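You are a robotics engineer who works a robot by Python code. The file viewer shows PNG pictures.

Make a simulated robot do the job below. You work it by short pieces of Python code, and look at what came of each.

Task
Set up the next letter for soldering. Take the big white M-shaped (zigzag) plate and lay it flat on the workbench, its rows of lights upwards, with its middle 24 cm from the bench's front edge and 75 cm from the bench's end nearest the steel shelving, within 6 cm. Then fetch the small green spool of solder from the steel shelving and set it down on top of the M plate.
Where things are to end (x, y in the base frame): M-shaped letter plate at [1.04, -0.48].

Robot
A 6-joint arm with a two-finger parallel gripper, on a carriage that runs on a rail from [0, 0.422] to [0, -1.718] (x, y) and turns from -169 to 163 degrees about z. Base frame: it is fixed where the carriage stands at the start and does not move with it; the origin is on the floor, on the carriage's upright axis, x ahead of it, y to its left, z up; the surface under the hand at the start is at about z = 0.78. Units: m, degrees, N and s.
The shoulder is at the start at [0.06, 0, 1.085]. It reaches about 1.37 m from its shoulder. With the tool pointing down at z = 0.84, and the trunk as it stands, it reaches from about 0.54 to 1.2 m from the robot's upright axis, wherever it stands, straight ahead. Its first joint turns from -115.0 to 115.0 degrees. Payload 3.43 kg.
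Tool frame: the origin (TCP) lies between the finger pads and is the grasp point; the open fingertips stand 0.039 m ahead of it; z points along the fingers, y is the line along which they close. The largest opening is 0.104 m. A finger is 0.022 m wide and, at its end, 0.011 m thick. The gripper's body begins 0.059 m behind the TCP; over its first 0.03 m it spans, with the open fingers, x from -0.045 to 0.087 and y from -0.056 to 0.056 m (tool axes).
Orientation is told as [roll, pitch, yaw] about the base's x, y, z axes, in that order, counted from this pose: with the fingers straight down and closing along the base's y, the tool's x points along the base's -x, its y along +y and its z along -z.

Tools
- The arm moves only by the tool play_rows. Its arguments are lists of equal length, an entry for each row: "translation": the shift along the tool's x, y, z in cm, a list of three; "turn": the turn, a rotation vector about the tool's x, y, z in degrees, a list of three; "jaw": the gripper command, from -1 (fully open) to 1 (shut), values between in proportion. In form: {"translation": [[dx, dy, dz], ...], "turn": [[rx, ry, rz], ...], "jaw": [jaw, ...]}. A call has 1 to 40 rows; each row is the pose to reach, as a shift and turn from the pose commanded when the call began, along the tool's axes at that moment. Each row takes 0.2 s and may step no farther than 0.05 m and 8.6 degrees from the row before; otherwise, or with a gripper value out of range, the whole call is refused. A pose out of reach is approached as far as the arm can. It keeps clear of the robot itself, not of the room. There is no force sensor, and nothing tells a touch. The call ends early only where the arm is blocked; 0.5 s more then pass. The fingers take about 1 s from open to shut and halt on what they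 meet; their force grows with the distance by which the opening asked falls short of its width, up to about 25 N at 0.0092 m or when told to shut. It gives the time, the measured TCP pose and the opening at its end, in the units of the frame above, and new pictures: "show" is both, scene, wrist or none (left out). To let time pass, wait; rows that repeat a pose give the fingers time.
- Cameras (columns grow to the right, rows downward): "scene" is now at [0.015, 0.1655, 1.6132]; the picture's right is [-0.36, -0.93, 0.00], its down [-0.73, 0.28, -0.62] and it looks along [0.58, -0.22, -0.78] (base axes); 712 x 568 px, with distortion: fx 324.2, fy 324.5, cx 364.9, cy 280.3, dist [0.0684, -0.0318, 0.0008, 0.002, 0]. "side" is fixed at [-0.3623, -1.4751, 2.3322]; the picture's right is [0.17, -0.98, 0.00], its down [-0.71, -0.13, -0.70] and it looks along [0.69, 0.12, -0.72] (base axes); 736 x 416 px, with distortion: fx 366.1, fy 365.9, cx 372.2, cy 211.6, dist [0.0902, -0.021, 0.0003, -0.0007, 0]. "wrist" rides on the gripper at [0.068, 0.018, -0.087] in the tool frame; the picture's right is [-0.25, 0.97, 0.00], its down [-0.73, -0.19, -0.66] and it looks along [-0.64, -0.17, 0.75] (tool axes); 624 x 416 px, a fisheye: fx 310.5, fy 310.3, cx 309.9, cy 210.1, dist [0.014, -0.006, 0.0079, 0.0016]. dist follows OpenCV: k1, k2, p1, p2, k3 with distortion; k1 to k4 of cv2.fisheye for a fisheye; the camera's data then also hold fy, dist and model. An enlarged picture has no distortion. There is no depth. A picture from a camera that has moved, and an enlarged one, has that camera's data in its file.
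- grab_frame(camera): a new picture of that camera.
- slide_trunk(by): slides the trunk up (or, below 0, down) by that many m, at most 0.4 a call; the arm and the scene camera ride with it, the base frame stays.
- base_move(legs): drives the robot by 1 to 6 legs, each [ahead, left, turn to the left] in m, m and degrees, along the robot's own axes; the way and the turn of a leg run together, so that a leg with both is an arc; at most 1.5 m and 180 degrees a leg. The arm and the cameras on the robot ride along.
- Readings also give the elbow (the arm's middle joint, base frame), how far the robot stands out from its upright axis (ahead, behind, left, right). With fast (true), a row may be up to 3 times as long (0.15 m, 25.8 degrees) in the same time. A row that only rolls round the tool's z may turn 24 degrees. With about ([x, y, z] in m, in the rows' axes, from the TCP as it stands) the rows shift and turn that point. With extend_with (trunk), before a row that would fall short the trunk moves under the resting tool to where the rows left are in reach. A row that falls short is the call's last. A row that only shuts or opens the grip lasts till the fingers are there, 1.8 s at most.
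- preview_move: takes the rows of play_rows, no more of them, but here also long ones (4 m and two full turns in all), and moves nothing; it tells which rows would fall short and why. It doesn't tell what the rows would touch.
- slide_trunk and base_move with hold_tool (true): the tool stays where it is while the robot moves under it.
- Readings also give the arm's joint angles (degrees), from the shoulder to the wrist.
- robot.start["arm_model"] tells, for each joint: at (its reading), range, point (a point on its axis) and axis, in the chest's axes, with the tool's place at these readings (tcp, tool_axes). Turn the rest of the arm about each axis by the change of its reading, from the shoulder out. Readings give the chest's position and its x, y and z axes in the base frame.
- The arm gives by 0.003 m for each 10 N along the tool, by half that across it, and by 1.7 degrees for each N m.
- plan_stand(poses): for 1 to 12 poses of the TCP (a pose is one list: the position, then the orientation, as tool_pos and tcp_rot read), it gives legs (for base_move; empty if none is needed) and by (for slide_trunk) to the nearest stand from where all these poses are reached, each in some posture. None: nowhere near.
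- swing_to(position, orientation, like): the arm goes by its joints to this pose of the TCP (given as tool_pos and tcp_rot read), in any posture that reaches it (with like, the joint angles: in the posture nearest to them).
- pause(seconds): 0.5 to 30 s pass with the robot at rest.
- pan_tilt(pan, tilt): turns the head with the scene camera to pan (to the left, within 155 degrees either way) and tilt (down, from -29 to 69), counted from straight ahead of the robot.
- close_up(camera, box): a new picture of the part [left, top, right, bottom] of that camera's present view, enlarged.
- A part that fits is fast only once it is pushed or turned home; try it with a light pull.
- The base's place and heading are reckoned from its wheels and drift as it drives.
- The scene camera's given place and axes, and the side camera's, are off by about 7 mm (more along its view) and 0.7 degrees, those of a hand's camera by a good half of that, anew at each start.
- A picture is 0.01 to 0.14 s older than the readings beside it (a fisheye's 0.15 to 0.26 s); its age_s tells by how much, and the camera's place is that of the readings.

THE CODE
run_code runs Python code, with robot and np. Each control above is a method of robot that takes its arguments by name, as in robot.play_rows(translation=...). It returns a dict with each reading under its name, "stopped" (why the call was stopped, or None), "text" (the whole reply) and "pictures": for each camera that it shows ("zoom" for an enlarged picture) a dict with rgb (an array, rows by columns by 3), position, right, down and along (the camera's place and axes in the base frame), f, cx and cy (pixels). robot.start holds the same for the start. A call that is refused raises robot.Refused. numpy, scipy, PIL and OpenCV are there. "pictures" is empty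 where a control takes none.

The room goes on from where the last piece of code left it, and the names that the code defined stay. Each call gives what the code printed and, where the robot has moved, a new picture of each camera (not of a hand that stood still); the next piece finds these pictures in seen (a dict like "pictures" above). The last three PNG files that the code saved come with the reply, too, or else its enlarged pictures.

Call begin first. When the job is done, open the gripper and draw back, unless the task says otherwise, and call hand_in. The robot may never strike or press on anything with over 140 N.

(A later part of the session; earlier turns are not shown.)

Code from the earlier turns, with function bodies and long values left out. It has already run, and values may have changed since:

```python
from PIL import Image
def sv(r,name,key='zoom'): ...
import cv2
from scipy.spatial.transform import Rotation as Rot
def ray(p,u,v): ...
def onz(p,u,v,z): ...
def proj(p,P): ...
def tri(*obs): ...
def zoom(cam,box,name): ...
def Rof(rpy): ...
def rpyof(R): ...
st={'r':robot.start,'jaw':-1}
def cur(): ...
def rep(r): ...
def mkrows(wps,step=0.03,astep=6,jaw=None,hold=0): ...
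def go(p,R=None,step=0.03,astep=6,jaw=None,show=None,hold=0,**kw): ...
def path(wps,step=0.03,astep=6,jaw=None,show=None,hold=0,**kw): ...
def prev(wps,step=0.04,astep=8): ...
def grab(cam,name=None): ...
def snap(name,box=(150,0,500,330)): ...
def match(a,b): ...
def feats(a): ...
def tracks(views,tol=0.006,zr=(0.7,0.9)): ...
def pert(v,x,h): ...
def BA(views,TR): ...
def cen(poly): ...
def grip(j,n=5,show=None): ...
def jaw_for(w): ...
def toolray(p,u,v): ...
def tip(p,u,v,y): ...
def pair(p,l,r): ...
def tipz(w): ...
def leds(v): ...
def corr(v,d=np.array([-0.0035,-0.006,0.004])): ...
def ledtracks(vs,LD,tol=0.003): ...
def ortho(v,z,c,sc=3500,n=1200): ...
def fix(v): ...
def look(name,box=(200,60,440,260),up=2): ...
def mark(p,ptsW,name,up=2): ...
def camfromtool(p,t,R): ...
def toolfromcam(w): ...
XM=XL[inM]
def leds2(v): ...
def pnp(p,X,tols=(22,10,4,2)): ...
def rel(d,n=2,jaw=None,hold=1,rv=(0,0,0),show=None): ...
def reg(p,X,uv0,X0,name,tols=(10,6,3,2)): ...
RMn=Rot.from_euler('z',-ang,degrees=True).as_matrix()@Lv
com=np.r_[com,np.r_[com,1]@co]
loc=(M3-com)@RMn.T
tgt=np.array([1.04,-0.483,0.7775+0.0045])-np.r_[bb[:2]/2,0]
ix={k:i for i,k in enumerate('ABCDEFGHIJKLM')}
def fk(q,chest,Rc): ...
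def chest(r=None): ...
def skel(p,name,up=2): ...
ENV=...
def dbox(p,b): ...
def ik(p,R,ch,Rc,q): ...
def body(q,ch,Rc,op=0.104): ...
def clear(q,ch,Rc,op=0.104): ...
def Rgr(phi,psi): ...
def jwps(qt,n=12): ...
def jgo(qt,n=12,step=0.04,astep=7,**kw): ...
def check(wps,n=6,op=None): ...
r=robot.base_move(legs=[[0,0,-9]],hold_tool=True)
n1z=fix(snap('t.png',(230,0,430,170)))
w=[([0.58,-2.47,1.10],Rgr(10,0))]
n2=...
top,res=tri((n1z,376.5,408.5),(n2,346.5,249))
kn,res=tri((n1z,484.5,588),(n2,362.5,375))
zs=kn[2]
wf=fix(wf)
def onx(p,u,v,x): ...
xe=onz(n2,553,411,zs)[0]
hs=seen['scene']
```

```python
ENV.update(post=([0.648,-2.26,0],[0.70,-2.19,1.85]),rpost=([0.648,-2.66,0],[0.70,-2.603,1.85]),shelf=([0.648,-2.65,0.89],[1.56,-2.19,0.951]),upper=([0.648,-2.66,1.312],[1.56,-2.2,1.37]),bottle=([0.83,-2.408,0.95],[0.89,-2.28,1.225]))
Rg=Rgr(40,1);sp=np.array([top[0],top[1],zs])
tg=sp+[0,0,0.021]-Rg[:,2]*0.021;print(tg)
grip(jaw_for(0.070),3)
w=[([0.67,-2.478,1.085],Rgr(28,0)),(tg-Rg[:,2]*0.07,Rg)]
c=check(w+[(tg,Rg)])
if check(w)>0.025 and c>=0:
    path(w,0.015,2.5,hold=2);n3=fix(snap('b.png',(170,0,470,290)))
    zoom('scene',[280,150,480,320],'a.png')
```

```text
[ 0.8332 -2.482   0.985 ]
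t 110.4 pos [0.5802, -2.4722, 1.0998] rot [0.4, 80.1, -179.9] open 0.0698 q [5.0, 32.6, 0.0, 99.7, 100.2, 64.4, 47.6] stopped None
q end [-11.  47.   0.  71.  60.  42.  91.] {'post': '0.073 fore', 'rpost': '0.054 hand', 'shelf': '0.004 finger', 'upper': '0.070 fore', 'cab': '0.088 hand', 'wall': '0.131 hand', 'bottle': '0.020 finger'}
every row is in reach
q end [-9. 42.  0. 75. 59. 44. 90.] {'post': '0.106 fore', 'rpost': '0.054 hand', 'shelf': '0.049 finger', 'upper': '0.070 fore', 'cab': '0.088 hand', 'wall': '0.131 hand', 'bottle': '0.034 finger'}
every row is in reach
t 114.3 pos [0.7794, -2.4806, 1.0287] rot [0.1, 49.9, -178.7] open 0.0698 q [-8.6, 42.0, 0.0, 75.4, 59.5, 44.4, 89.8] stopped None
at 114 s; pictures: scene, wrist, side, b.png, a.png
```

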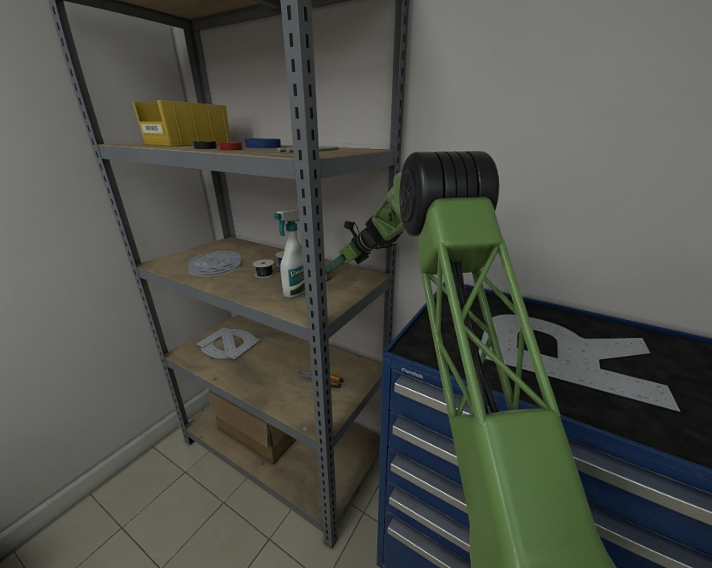

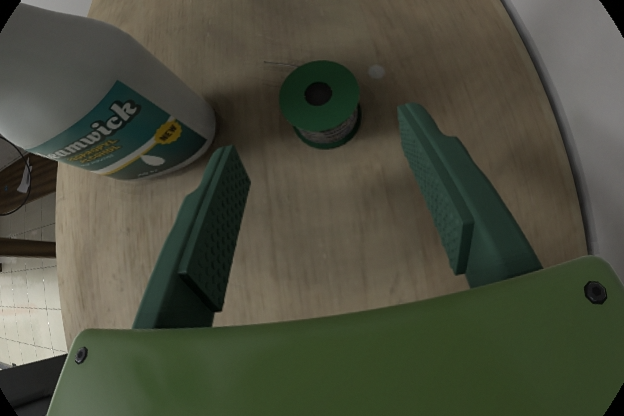

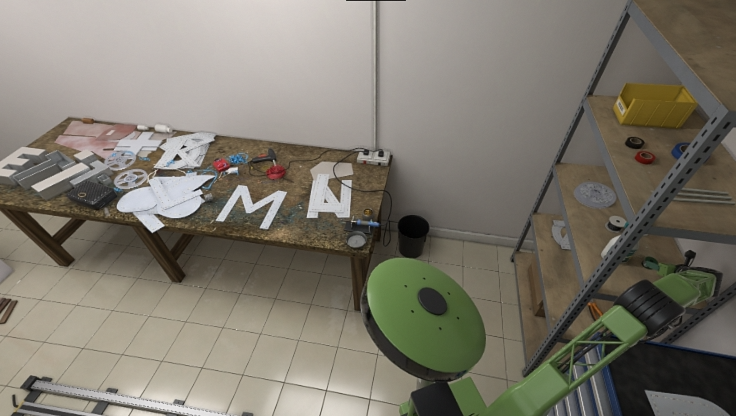

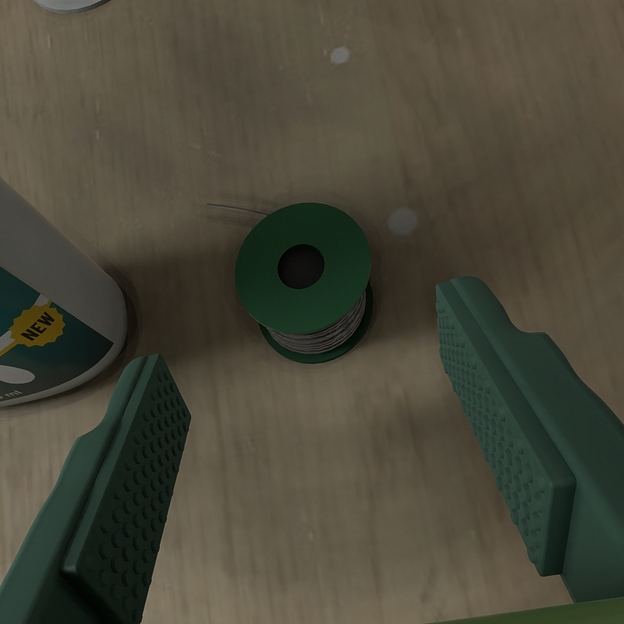

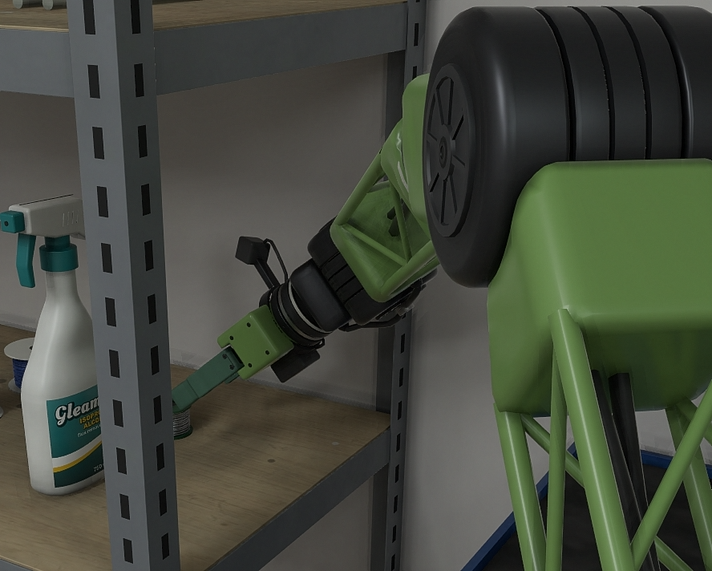

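```python
top3,res=tri((n1z,376.5,408.5),(n2,346.5,249),(n3,301,266));print(top3,res)
print('spot',tri((n1z,358.5,376),(n2,365.5,218),(n3,340,55)))
tc,Rc_=toolfromcam(n3);print(tc,cur()[0])
X=onz(n3,301,266,top3[2]);print(X,[np.linalg.norm(onz(n3,*u,top3[2])-X).round(4) for u in [(235,275),(372,260),(304,203),(304,335)]])
tg=np.array([X[0],X[1],X[2]-0.031+0.021])-Rg[:,2]*0.021
d=tg-tc;print(d,Rc_.T@d)
rel(d*0.65,n=5,hold=2)
n4=fix(snap('b.png',(170,0,470,290)))
```

```text
[ 0.847  -2.4806  0.9831] [0.0003, 0.0011, 0.0014]
spot (array([ 0.9527, -2.5074,  0.9521]), [0.0005, 0.0012, 0.0014])
[ 0.782  -2.4786  1.0302] [ 0.7794 -2.4806  1.0287]
[ 0.8474 -2.4792  0.9831] [np.float64(0.0223), np.float64(0.0227), np.float64(0.0221), np.float64(0.0235)]
[ 0.0492 -0.0009 -0.0436] [-0.0017  0.0021  0.0657]
t 115.9 pos [0.8106, -2.4804, 1.0003] rot [0.1, 49.9, -178.7] open 0.0698 q [-10.1, 44.7, 0.0, 73.3, 60.1, 43.0, 90.0] stopped None
at 116 s; pictures: scene, wrist, side, b.png
```

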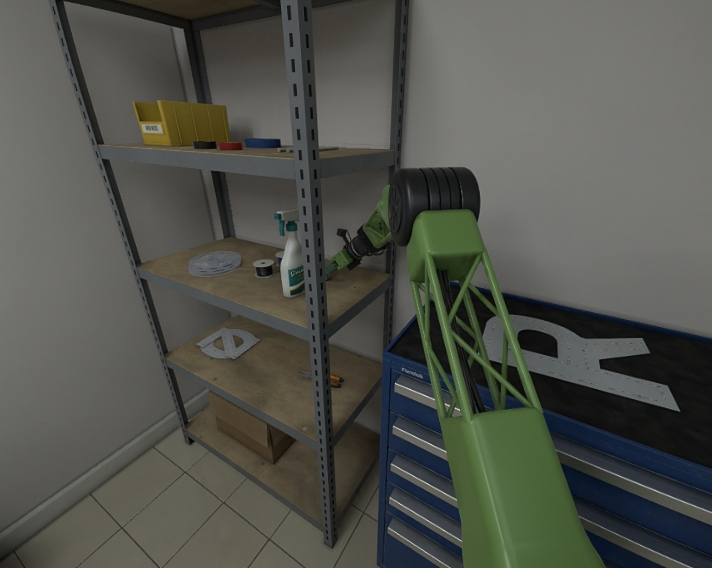

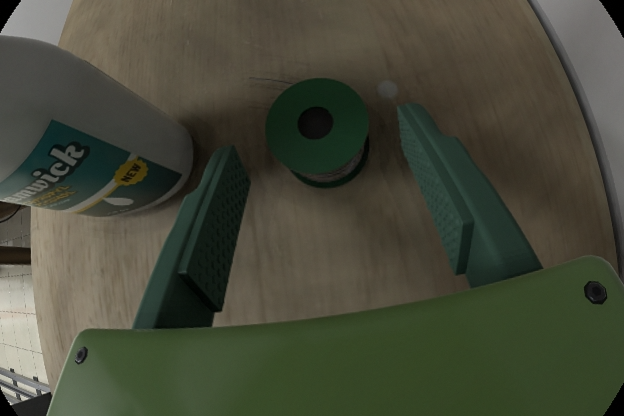

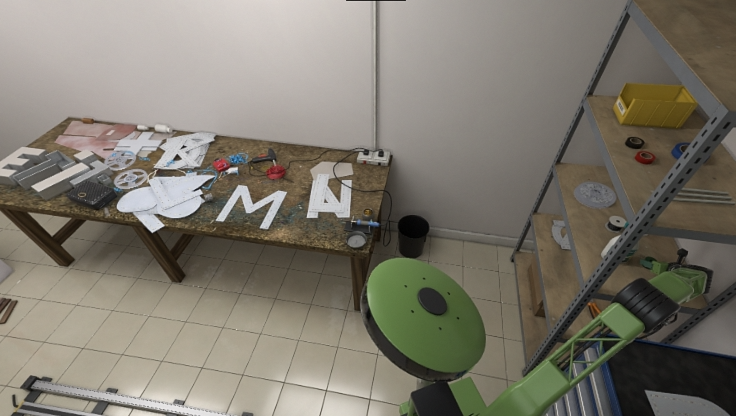

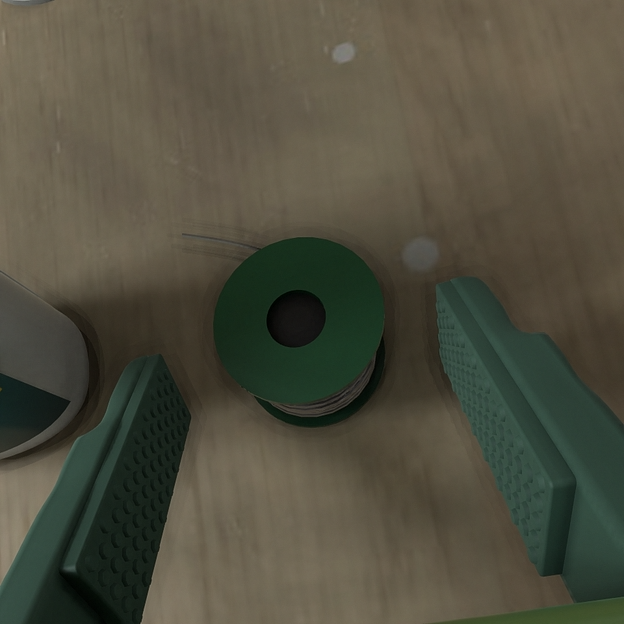

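```python
def spool_top(p,u,edges,r=0.0226):
    o,d=ray(p,*u);z0=o[2]-0.1;X=onz(p,*u,z0);rr=np.mean([np.linalg.norm(onz(p,*e,z0)-X) for e in edges])
    return o+(X-o)*r/rr
X=spool_top(n4,(296,318),[(214,328),(384,310),(303,237),(300,404)]);tc,Rc_=toolfromcam(n4);print(X,tc)
tg=X+[0,0,-0.010]-Rg[:,2]*0.021;d=tg-tc;print(d,Rc_.T@d)
if np.linalg.norm(d)<0.03:
    rel(d,n=4,hold=2)
n5=fix(snap('b.png',(170,0,470,290)));_=zoom('scene',[290,220,400,310],'a.png');_=zoom('side',[610,230,700,300],'c.png')
```

```text
[ 0.8488 -2.4793  0.9821] [ 0.8139 -2.4797  1.0009]
[ 0.0188  0.0001 -0.0154] [0.0003 0.0003 0.0243]
t 117.2 pos [0.8299, -2.4804, 0.9849] rot [0.1, 49.9, -178.7] open 0.0698 q [-10.9, 46.3, 0.0, 71.8, 60.2, 42.3, 90.5] stopped None
at 117 s; pictures: scene, wrist, side, b.png, a.png, c.png
```

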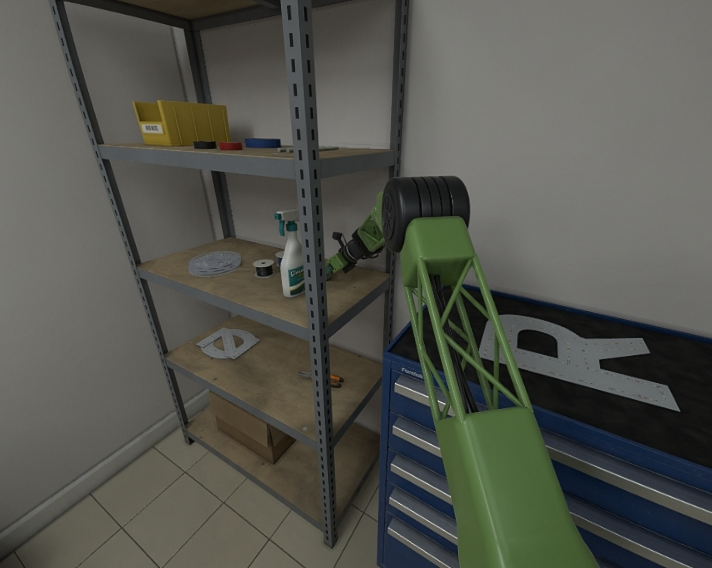

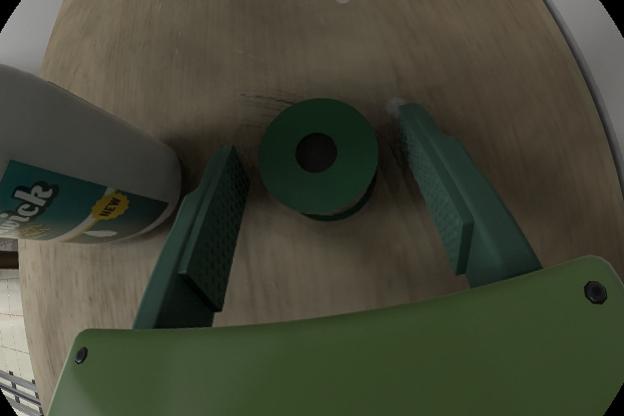

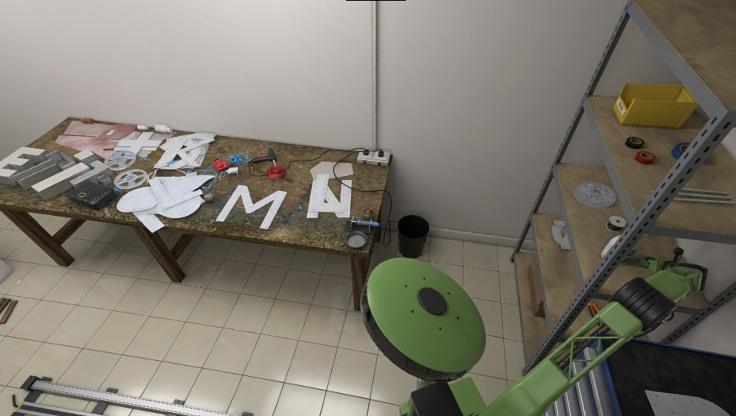

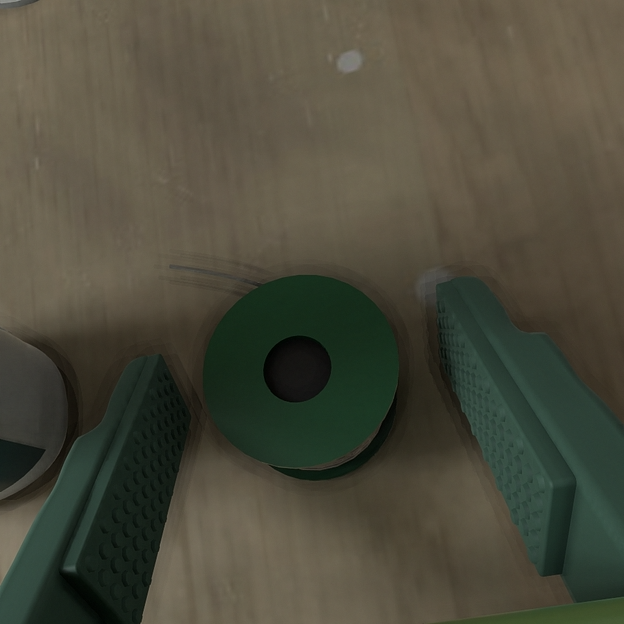

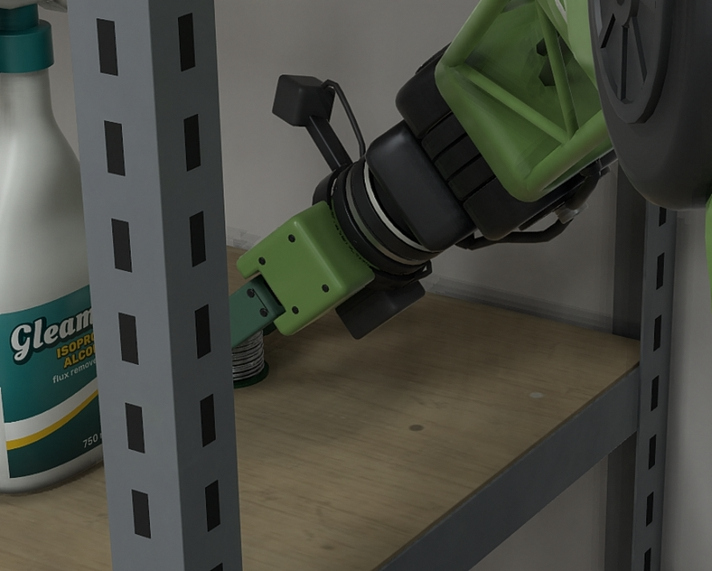

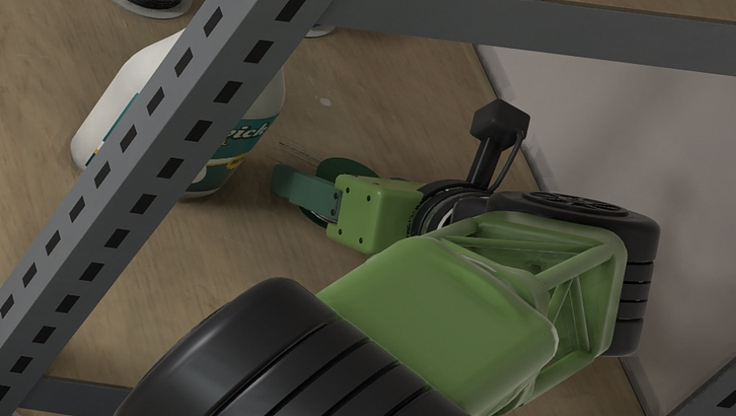

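```python
X=spool_top(n5,(297,369),[(203,378),(398,360),(305,275),(300,470)]);tc,Rc_=toolfromcam(n5);print(Rc_.T@(X-tc))
grip(jaw_for(0.050),2)
grip(jaw_for(0.033),5)
tS,RS=cur();n6=fix(snap('a.png',(170,0,470,290)))
rel([-0.003,0,0.02],n=4,hold=2)
n7=fix(snap('b.png',(170,0,470,290)));_=zoom('scene',[290,220,400,310],'c.png')
```

```text
[ 0.0067 -0.0001  0.0155]
t 118.0 pos [0.8299, -2.4804, 0.9847] rot [0.1, 49.9, -178.7] open 0.0501 q [-10.9, 46.3, 0.0, 71.8, 60.2, 42.3, 90.4] stopped None
t 119.6 pos [0.83, -2.4804, 0.9847] rot [0.0, 50.0, -178.8] open 0.045 q [-10.9, 46.3, 0.0, 71.8, 60.2, 42.3, 90.5] stopped None
t 120.9 pos [0.8269, -2.4797, 1.004] rot [0.1, 49.9, -178.7] open 0.045 q [-10.9, 45.4, 0.0, 71.2, 58.7, 43.1, 92.4] stopped None
at 121 s; pictures: scene, wrist, side, a.png, b.png, c.png
```

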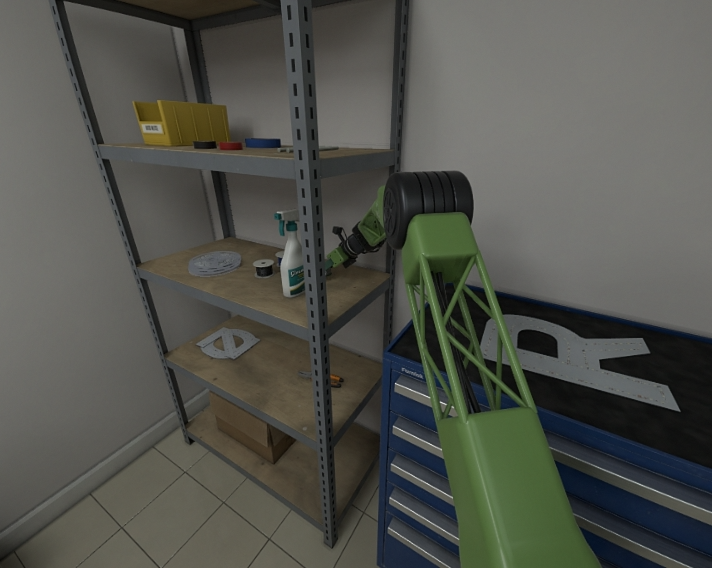

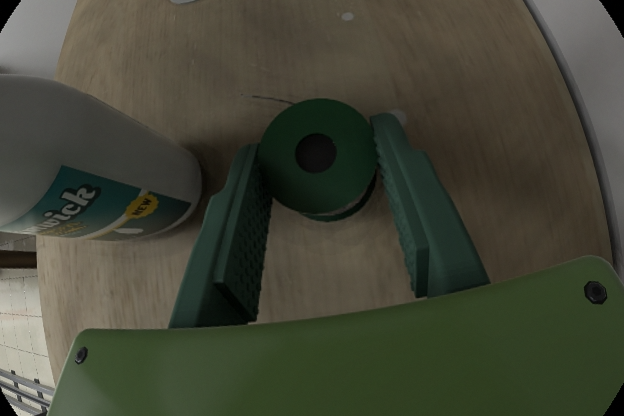

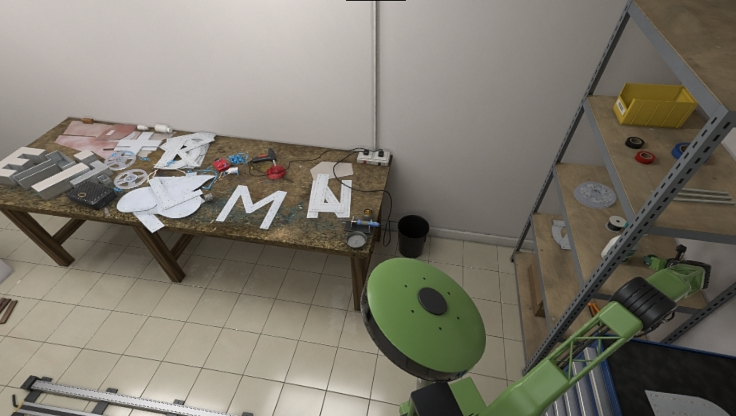

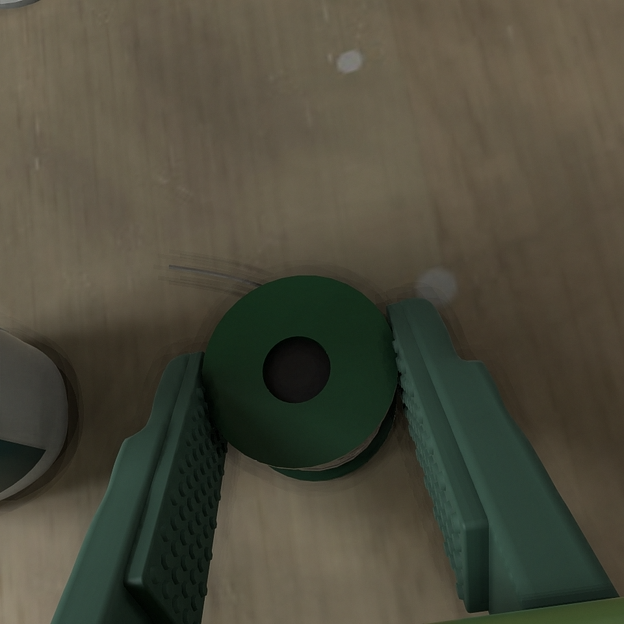

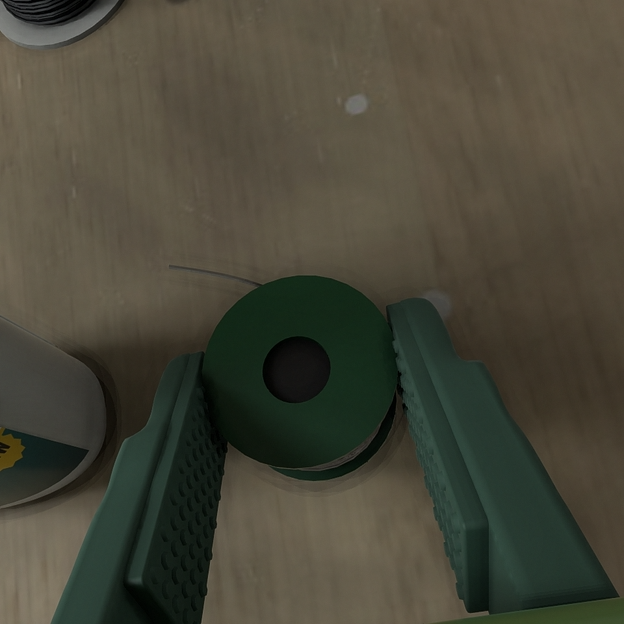

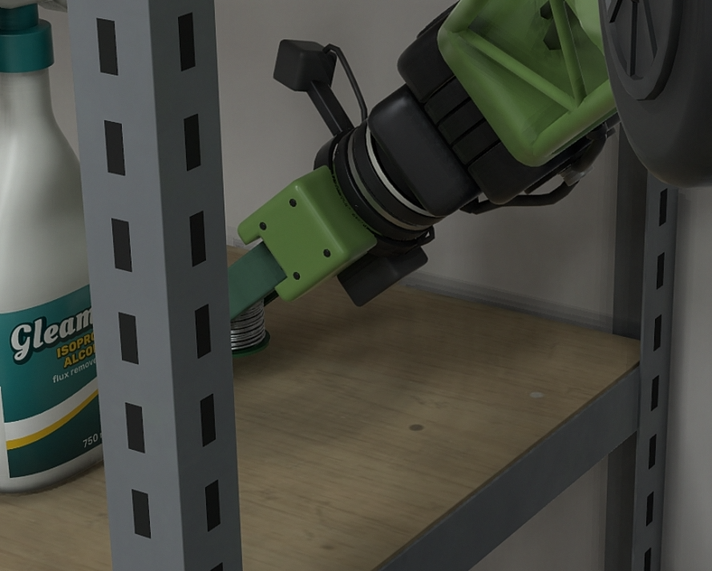

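```python
w=[([0.70,-2.475,1.05],Rg),([0.56,-2.44,1.09],Rg),([0.48,-2.28,1.15],Rgr(40,-5)),([0.42,-2.15,1.19],Rgr(40,-10))]
if check(w)>0.02:
    path(w,0.018,3,hold=1);print(st['r']['stands out'])
    n8=fix(snap('b.png',(170,0,470,290)))
```

```text
q end [ -2.  -3.   0. 127.  67.  38.  83.] {'post': '0.087 fore', 'rpost': '0.059 fore', 'shelf': '0.034 finger', 'upper': '0.069 fore', 'cab': '0.124 hand', 'wall': '0.135 hand', 'bottle': '0.036 finger'}
every row is in reach
t 128.8 pos [0.4196, -2.1513, 1.1914] rot [-0.3, 50.1, 170.0] open 0.045 q [-1.8, -2.5, 0.0, 126.4, 66.8, 38.4, 83.5] stopped None
[0.634, 2.106, 1.318, 0.249]
at 129 s; pictures: scene, wrist, side, b.png
```

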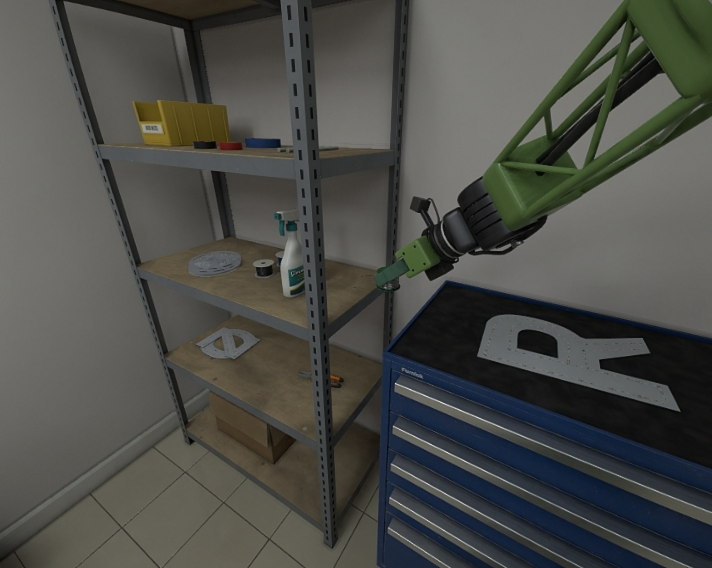

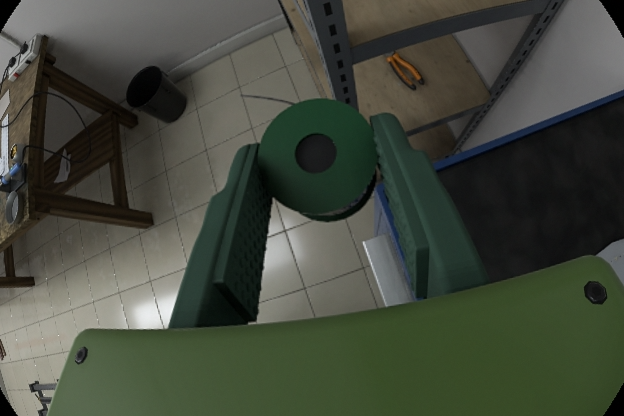

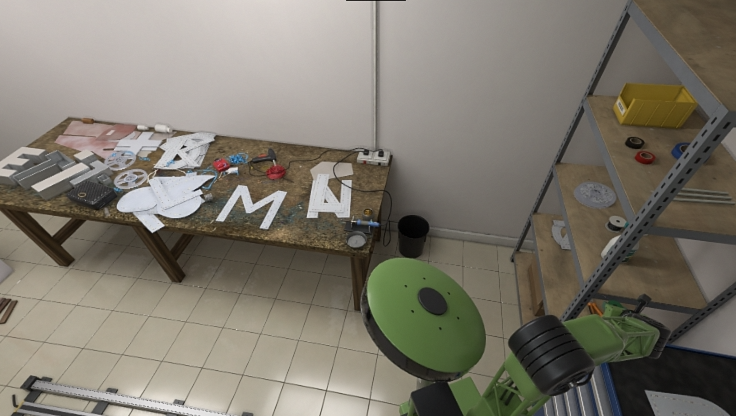

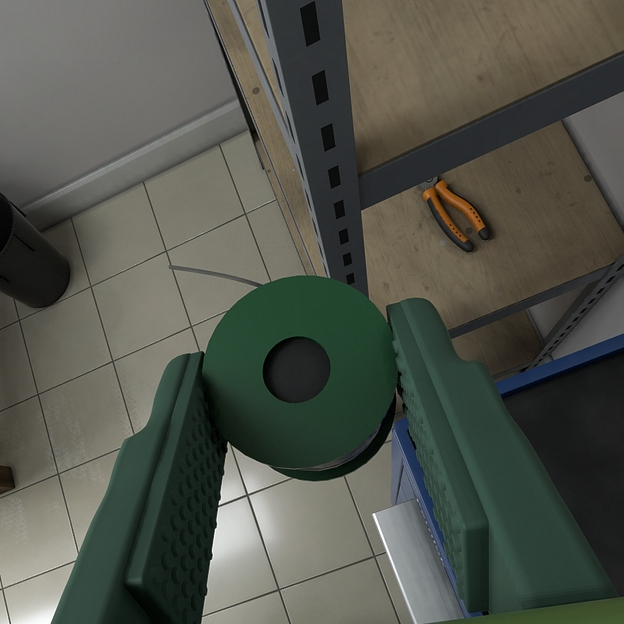

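```python
r=robot.base_move(legs=[[0,0,59.8]]);rep(r);print(r['robot x, y, heading'],r['stands out'])
r=robot.slide_trunk(by=0.15);rep(r)
r=robot.base_move(legs=[[0,1.12,0]]);rep(r);print(r['robot x, y, heading'],r['stands out'])
r=robot.pan_tilt(pan=0,tilt=42);rep(r)
```

```text
t 131.9 pos [0.5884, -1.5689, 1.1923] rot [-0.3, 50.0, -130.0] open 0.045 q [-1.8, -2.6, 0.0, 126.4, 66.4, 38.4, 83.8] stopped None
[-0.0021, -1.713, 0.7] [0.633, 0.319, 2.367, 0.247]
t 134.3 pos [0.5878, -1.5686, 1.3417] rot [-0.3, 50.0, -129.9] open 0.045 q [-1.8, -2.6, 0.0, 126.3, 66.3, 38.4, 83.9] stopped None
t 140.4 pos [0.5888, -0.46, 1.3424] rot [-0.2, 50.0, -130.2] open 0.045 q [-1.8, -2.6, 0.0, 126.3, 66.3, 38.4, 84.0] stopped None
[0.0018, -0.5991, 0.5] [0.633, 0.319, 1.253, 1.348]
t 141.6 pos [0.589, -0.4598, 1.3424] rot [-0.2, 50.0, -130.2] open 0.045 q [-1.8, -2.6, 0.0, 126.3, 66.3, 38.4, 84.0] stopped None
at 142 s; pictures: scene, wrist, side
```

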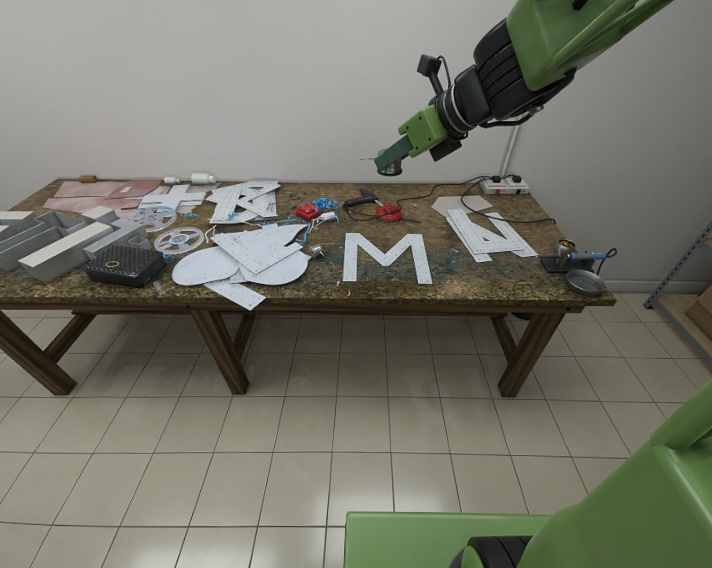

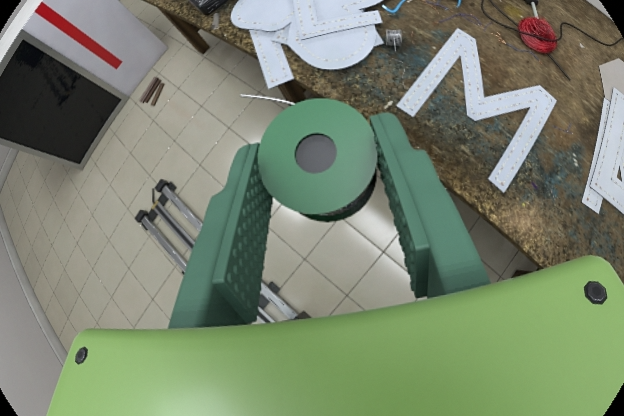

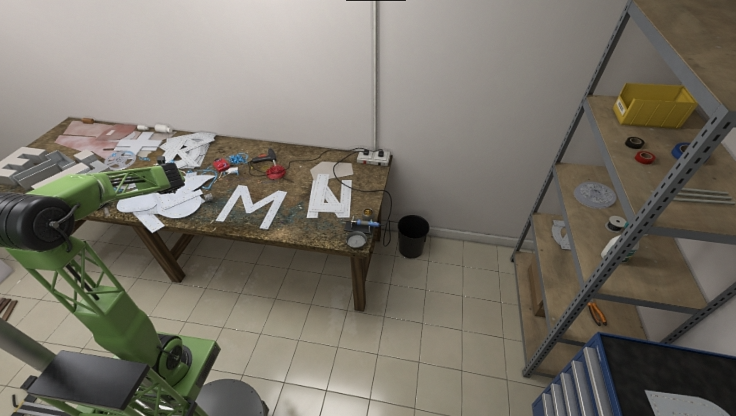

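```python
XMw=(XM-com)@RMn.T+tgt;Mw=loc+tgt
Kw,Dw,Ew=Mw[ix['K']],Mw[ix['D']],Mw[ix['E']]
best=max(((cv2.pointPolygonTest(Mw[:,:2].astype(np.float32),(float(x),float(y)),True),x,y) for x in np.arange(0.98,1.06,0.001) for y in np.arange(-0.51,-0.46,0.001)))
print(Kw,best)
place=np.array([best[1],best[2],tgt[2]-0.001])
upT=RS.T@np.array([0,0,1.]);botT=np.array([0.0067,-0.0001,0.0155])-0.031*upT
Rp_=Rot.from_euler('z',46,degrees=True).as_matrix()@RS
tp=place-Rp_@botT;print(tp,rpyof(Rp_))
ENV0=dict(ENV);ENV.clear();ENV['bench']=([0.79,-1.24,0.7],[1.7,1.2,0.782])
w=[([0.85,-0.49,1.05],Rp_),(tp+[0,0,0.08],Rp_)]
check(w+[(tp,Rp_)])
if check(w)>0.04:
    path(w,0.022,3,hold=2)
    g=look('a.png',(130,0,490,330),1);tq,Rq=pnp(g,XMw,(22,12,5,2));print(toolfromcam(g)[0])
    mark(camfromtool(g,tq,Rq),list(XMw)+list(Mw),'a.png')
```

```text
[ 1.0398 -0.481   0.782 ] (0.03179015665253997, np.float64(1.008), np.float64(-0.482))
[ 0.9971 -0.4939  0.8168] [   0.    50.  -132.8]
q end [  1.  56.   0. 100. 110.  37.  30.] {'bench': '0.008 finger'}
every row is in reach
q end [  1.  50.   0. 100. 103.  36.  39.] {'bench': '0.088 finger'}
every row is in reach
t 148.3 pos [0.9985, -0.4965, 0.8962] rot [0.0, 49.9, -132.8] open 0.045 q [1.3, 50.1, 0.0, 100.3, 102.3, 35.8, 39.0] stopped None
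pnp n 25 rms 0.11 tool [ 0.9974 -0.4981  0.8954] rpy [  -0.68   50.08 -133.36]
[ 1.     -0.4946  0.8981]
at 148 s; pictures: scene, wrist, side, a.png
```

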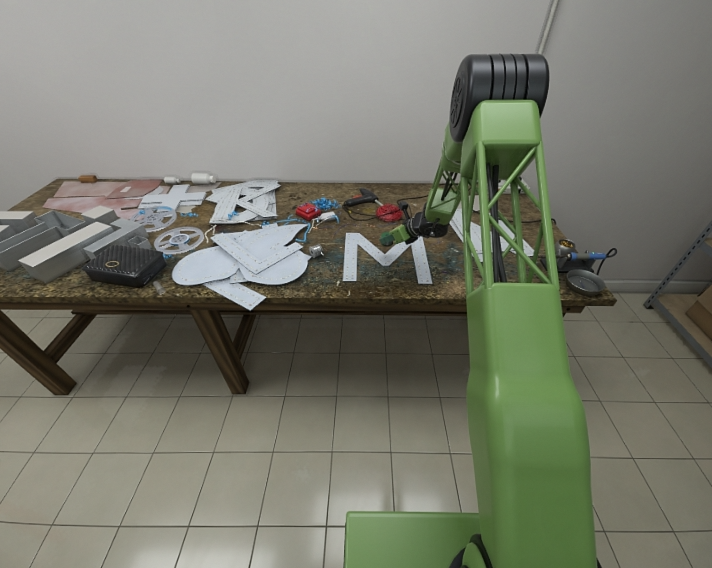

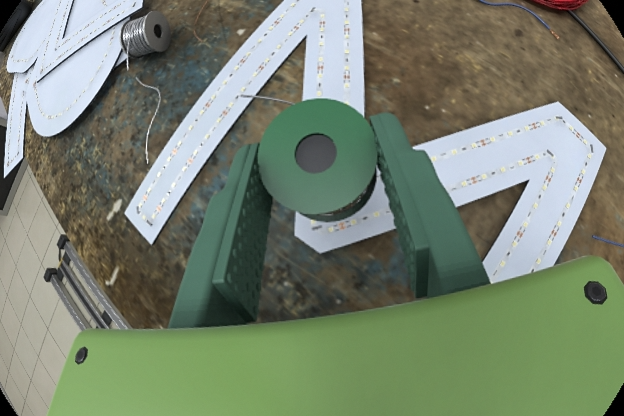

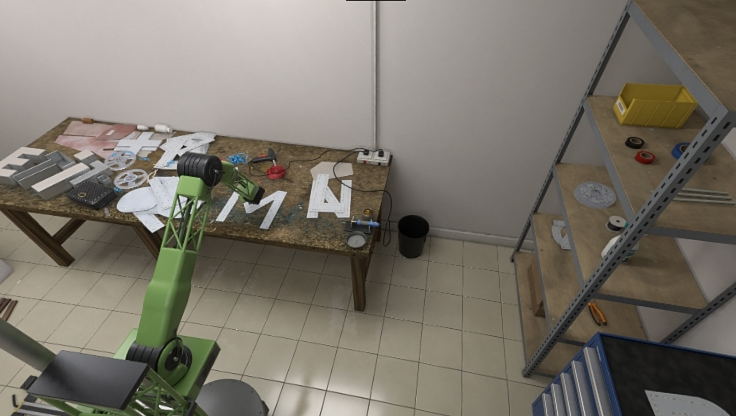

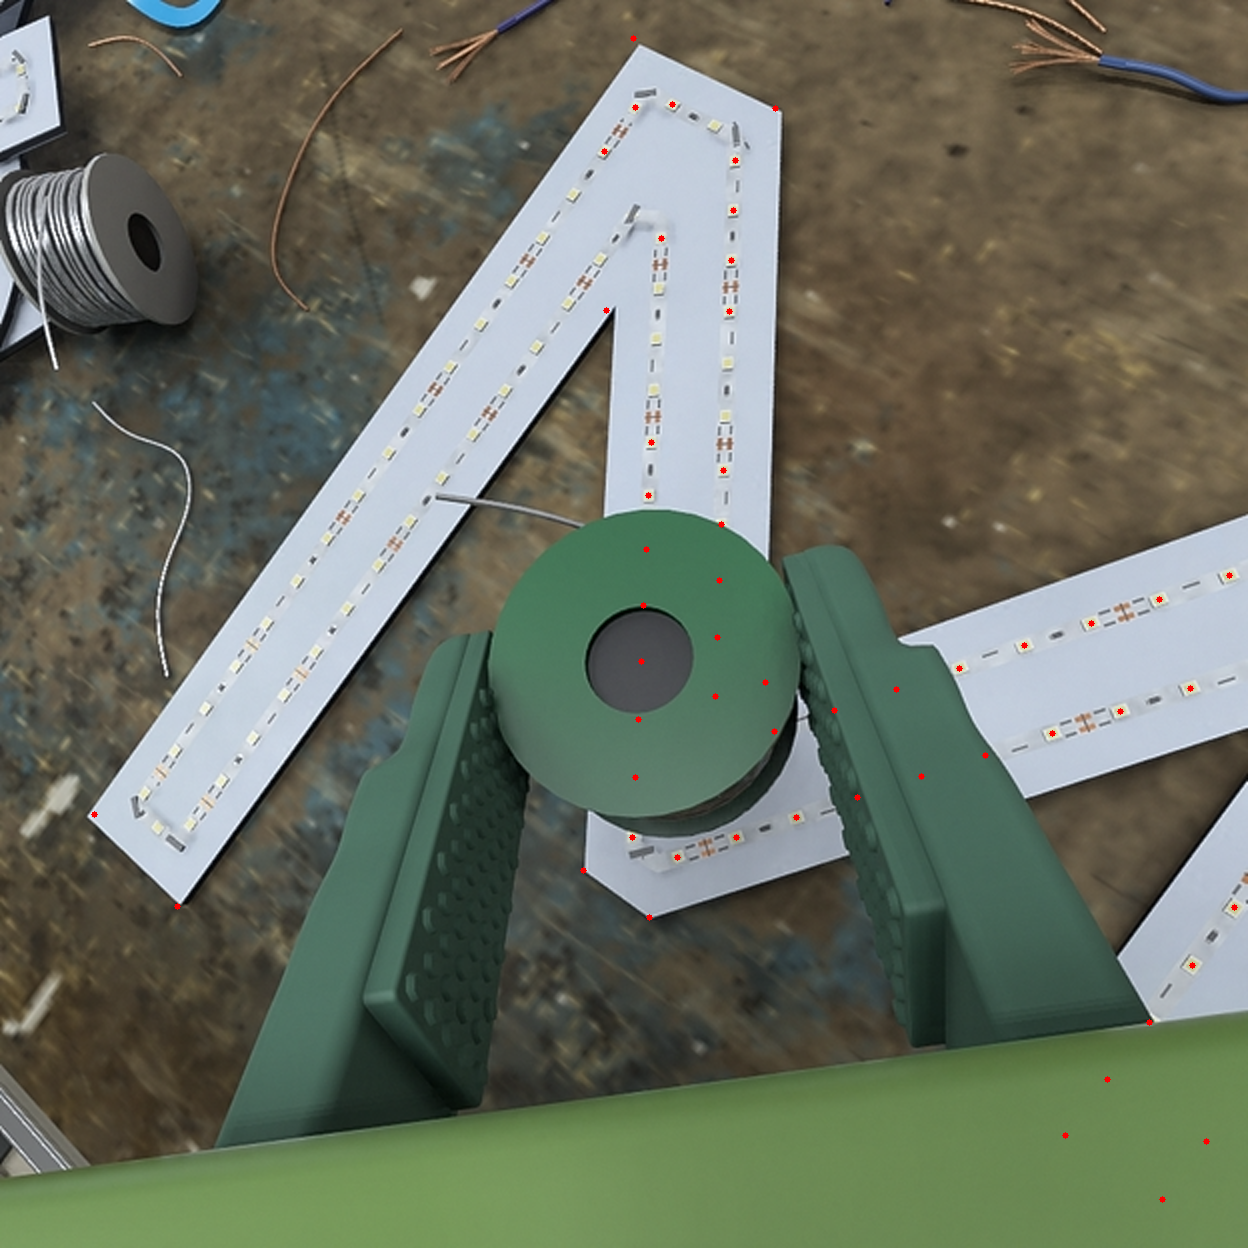

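```python
def where():
    g=look('a.png',(130,0,490,330),1);t,R=pnp(g,XMw,(22,12,5,2));b=t+R@botT
    print('   spool bottom - place',b-place,'tilt',np.degrees(np.arccos((R@upT)[2])).round(2));return b-place
e=tq+Rq@botT-place
rel(-e+[0,0,0.02],n=6,hold=2);e=where()
rel(-e+[0,0,0.005],n=3,hold=2);e=where()
for i in range(3):
    rel([0,0,-0.0025],n=1,hold=2);e=where()
_=zoom('scene',[350,205,430,275],'b.png');_=zoom('side',[225,175,290,225],'c.png')
```

```text
t 150.0 pos [0.997, -0.4949, 0.8385] rot [0.0, 49.9, -132.8] open 0.045 q [1.2, 54.2, 0.0, 100.4, 107.9, 36.8, 32.3] stopped None
pnp n 19 rms 0.39 tool [ 0.9966 -0.4962  0.8373] rpy [  -0.5    50.1  -133.26]
   spool bottom - place [-0.0006 -0.0021  0.0205] tilt 0.6
t 151.1 pos [0.9987, -0.4895, 0.8236] rot [0.0, 49.9, -132.8] open 0.045 q [0.9, 55.2, 0.0, 100.2, 109.3, 36.9, 30.8] stopped None
pnp n 15 rms 0.13 tool [ 0.9975 -0.4925  0.8229] rpy [  -0.65   50.12 -133.34]
code48:3: RuntimeWarning: invalid value encountered in arccos
  print('   spool bottom - place',b-place,'tilt',np.degrees(np.arccos((R@upT)[2])).round(2));return b-place
   spool bottom - place [0.0003 0.0017 0.0061] tilt nan
t 151.8 pos [0.9984, -0.489, 0.8232] rot [0.0, 49.9, -132.8] open 0.045 q [0.9, 55.4, 0.0, 100.2, 109.5, 37.0, 30.5] stopped None
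pnp n 15 rms 0.09 tool [ 0.9975 -0.4924  0.8208] rpy [  -0.48   50.14 -133.17]
   spool bottom - place [0.0004 0.0018 0.004 ] tilt 0.44
t 152.5 pos [0.9984, -0.4891, 0.8231] rot [0.1, 50.2, -132.7] open 0.045 q [0.9, 55.4, 0.0, 100.2, 109.8, 37.3, 30.2] stopped None
pnp n 15 rms 0.11 tool [ 0.9975 -0.4924  0.8208] rpy [  -0.48   50.34 -133.2 ]
   spool bottom - place [0.0004 0.0018 0.004 ] tilt 0.79
t 153.2 pos [0.9983, -0.4891, 0.823] rot [0.1, 50.3, -132.7] open 0.045 q [1.0, 55.5, 0.0, 100.2, 110.0, 37.5, 30.0] stopped None
pnp n 15 rms 0.11 tool [ 0.9975 -0.4924  0.8208] rpy [  -0.54   50.53 -133.2 ]
   spool bottom - place [0.0005 0.0019 0.0041] tilt 0.77
at 153 s; pictures: scene, wrist, side, a.png, b.png, c.png
```

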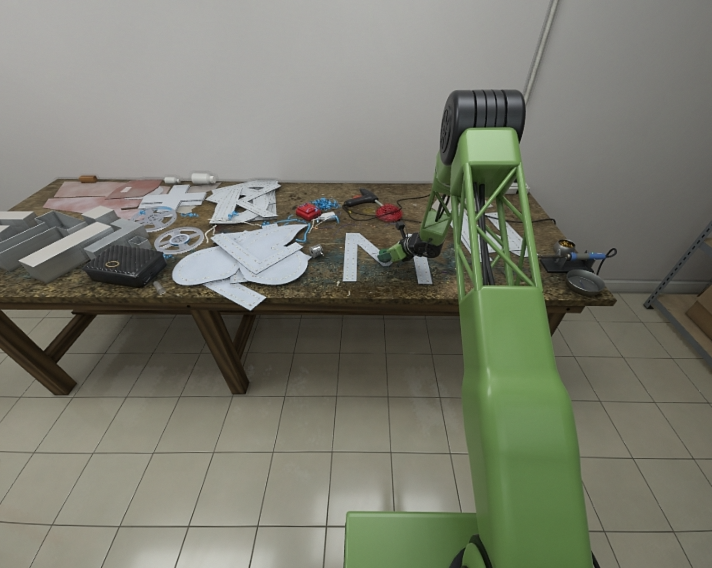

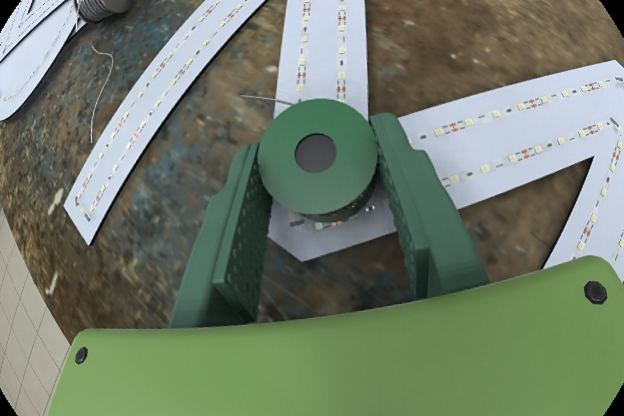

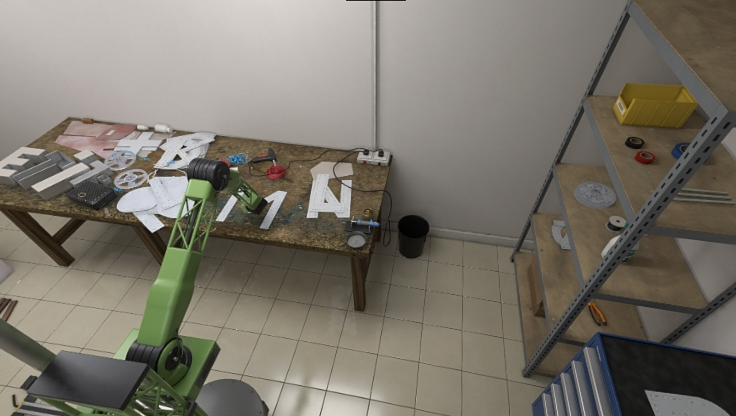

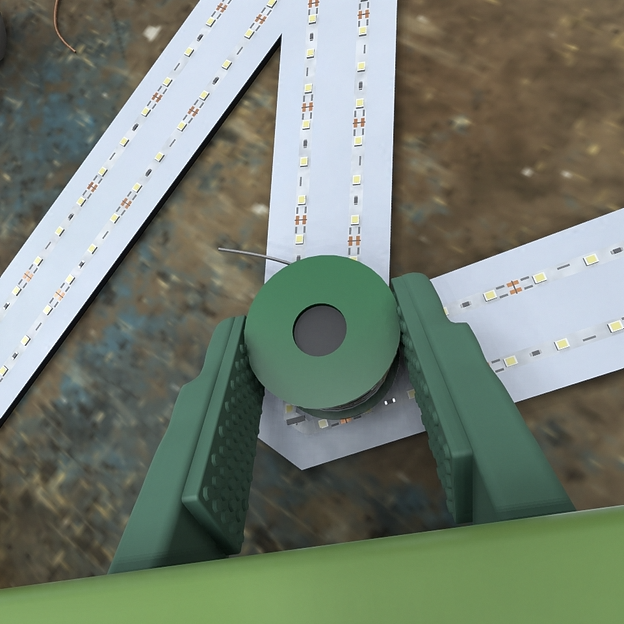

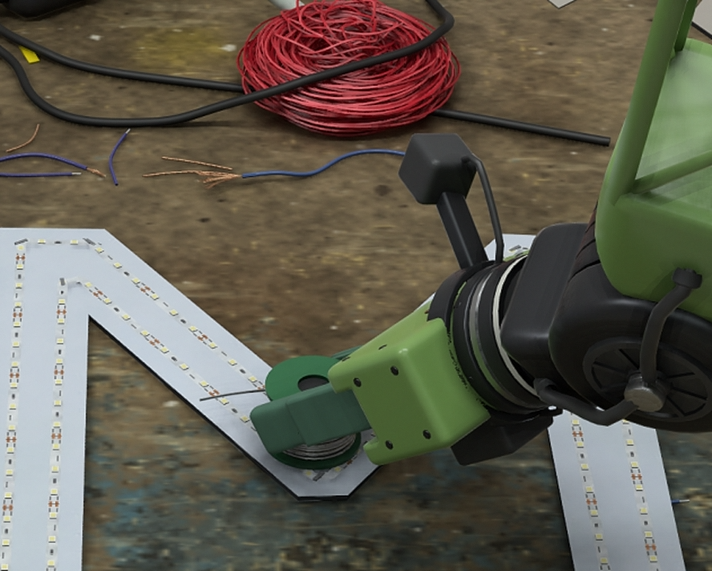

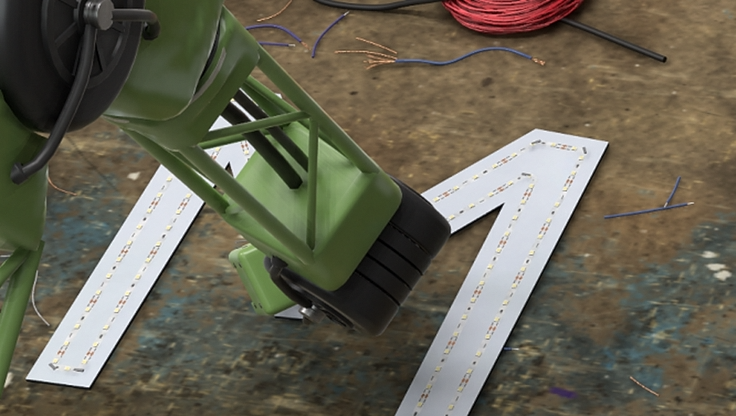

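```python
rel([0,0,0.0045],n=2,hold=1);e=where()
grip(jaw_for(0.052),3)
grip(jaw_for(0.066),3);e=where()
t,R=cur()
rel(-R[:,2]*0.05+np.array([0,0,0.025]),n=6,hold=1);e=where()
_=zoom('scene',[350,205,430,275],'b.png')
```

```text
t 153.9 pos [0.9984, -0.4891, 0.8231] rot [0.0, 50.2, -132.7] open 0.045 q [0.9, 55.4, 0.0, 100.3, 109.7, 37.3, 30.3] stopped None
pnp n 15 rms 0.11 tool [ 0.9975 -0.4925  0.8208] rpy [  -0.63   50.47 -133.25]
   spool bottom - place [0.0005 0.0019 0.0041] tilt 0.54
t 154.9 pos [0.9981, -0.4901, 0.8203] rot [0.1, 50.1, -132.7] open 0.0516 q [0.9, 55.4, 0.0, 100.3, 109.8, 37.3, 30.2] stopped None
t 155.9 pos [0.9981, -0.4901, 0.8204] rot [0.1, 50.1, -132.6] open 0.0665 q [0.9, 55.4, 0.0, 100.3, 109.8, 37.3, 30.2] stopped None
pnp n 14 rms 0.11 tool [ 0.9976 -0.4923  0.82  ] rpy [  -0.62   50.31 -133.25]
   spool bottom - place [0.0004 0.002  0.0033] tilt 0.72
t 157.5 pos [0.9716, -0.5183, 0.8782] rot [0.1, 50.1, -132.7] open 0.0665 q [2.9, 50.3, 0.0, 104.2, 106.2, 37.7, 32.5] stopped None
pnp n 25 rms 0.19 tool [ 0.9721 -0.519   0.8735] rpy [  -0.49   50.36 -133.19]
   spool bottom - place [-0.025  -0.0248  0.0568] tilt 0.63
at 158 s; pictures: scene, wrist, side, a.png, b.png
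```

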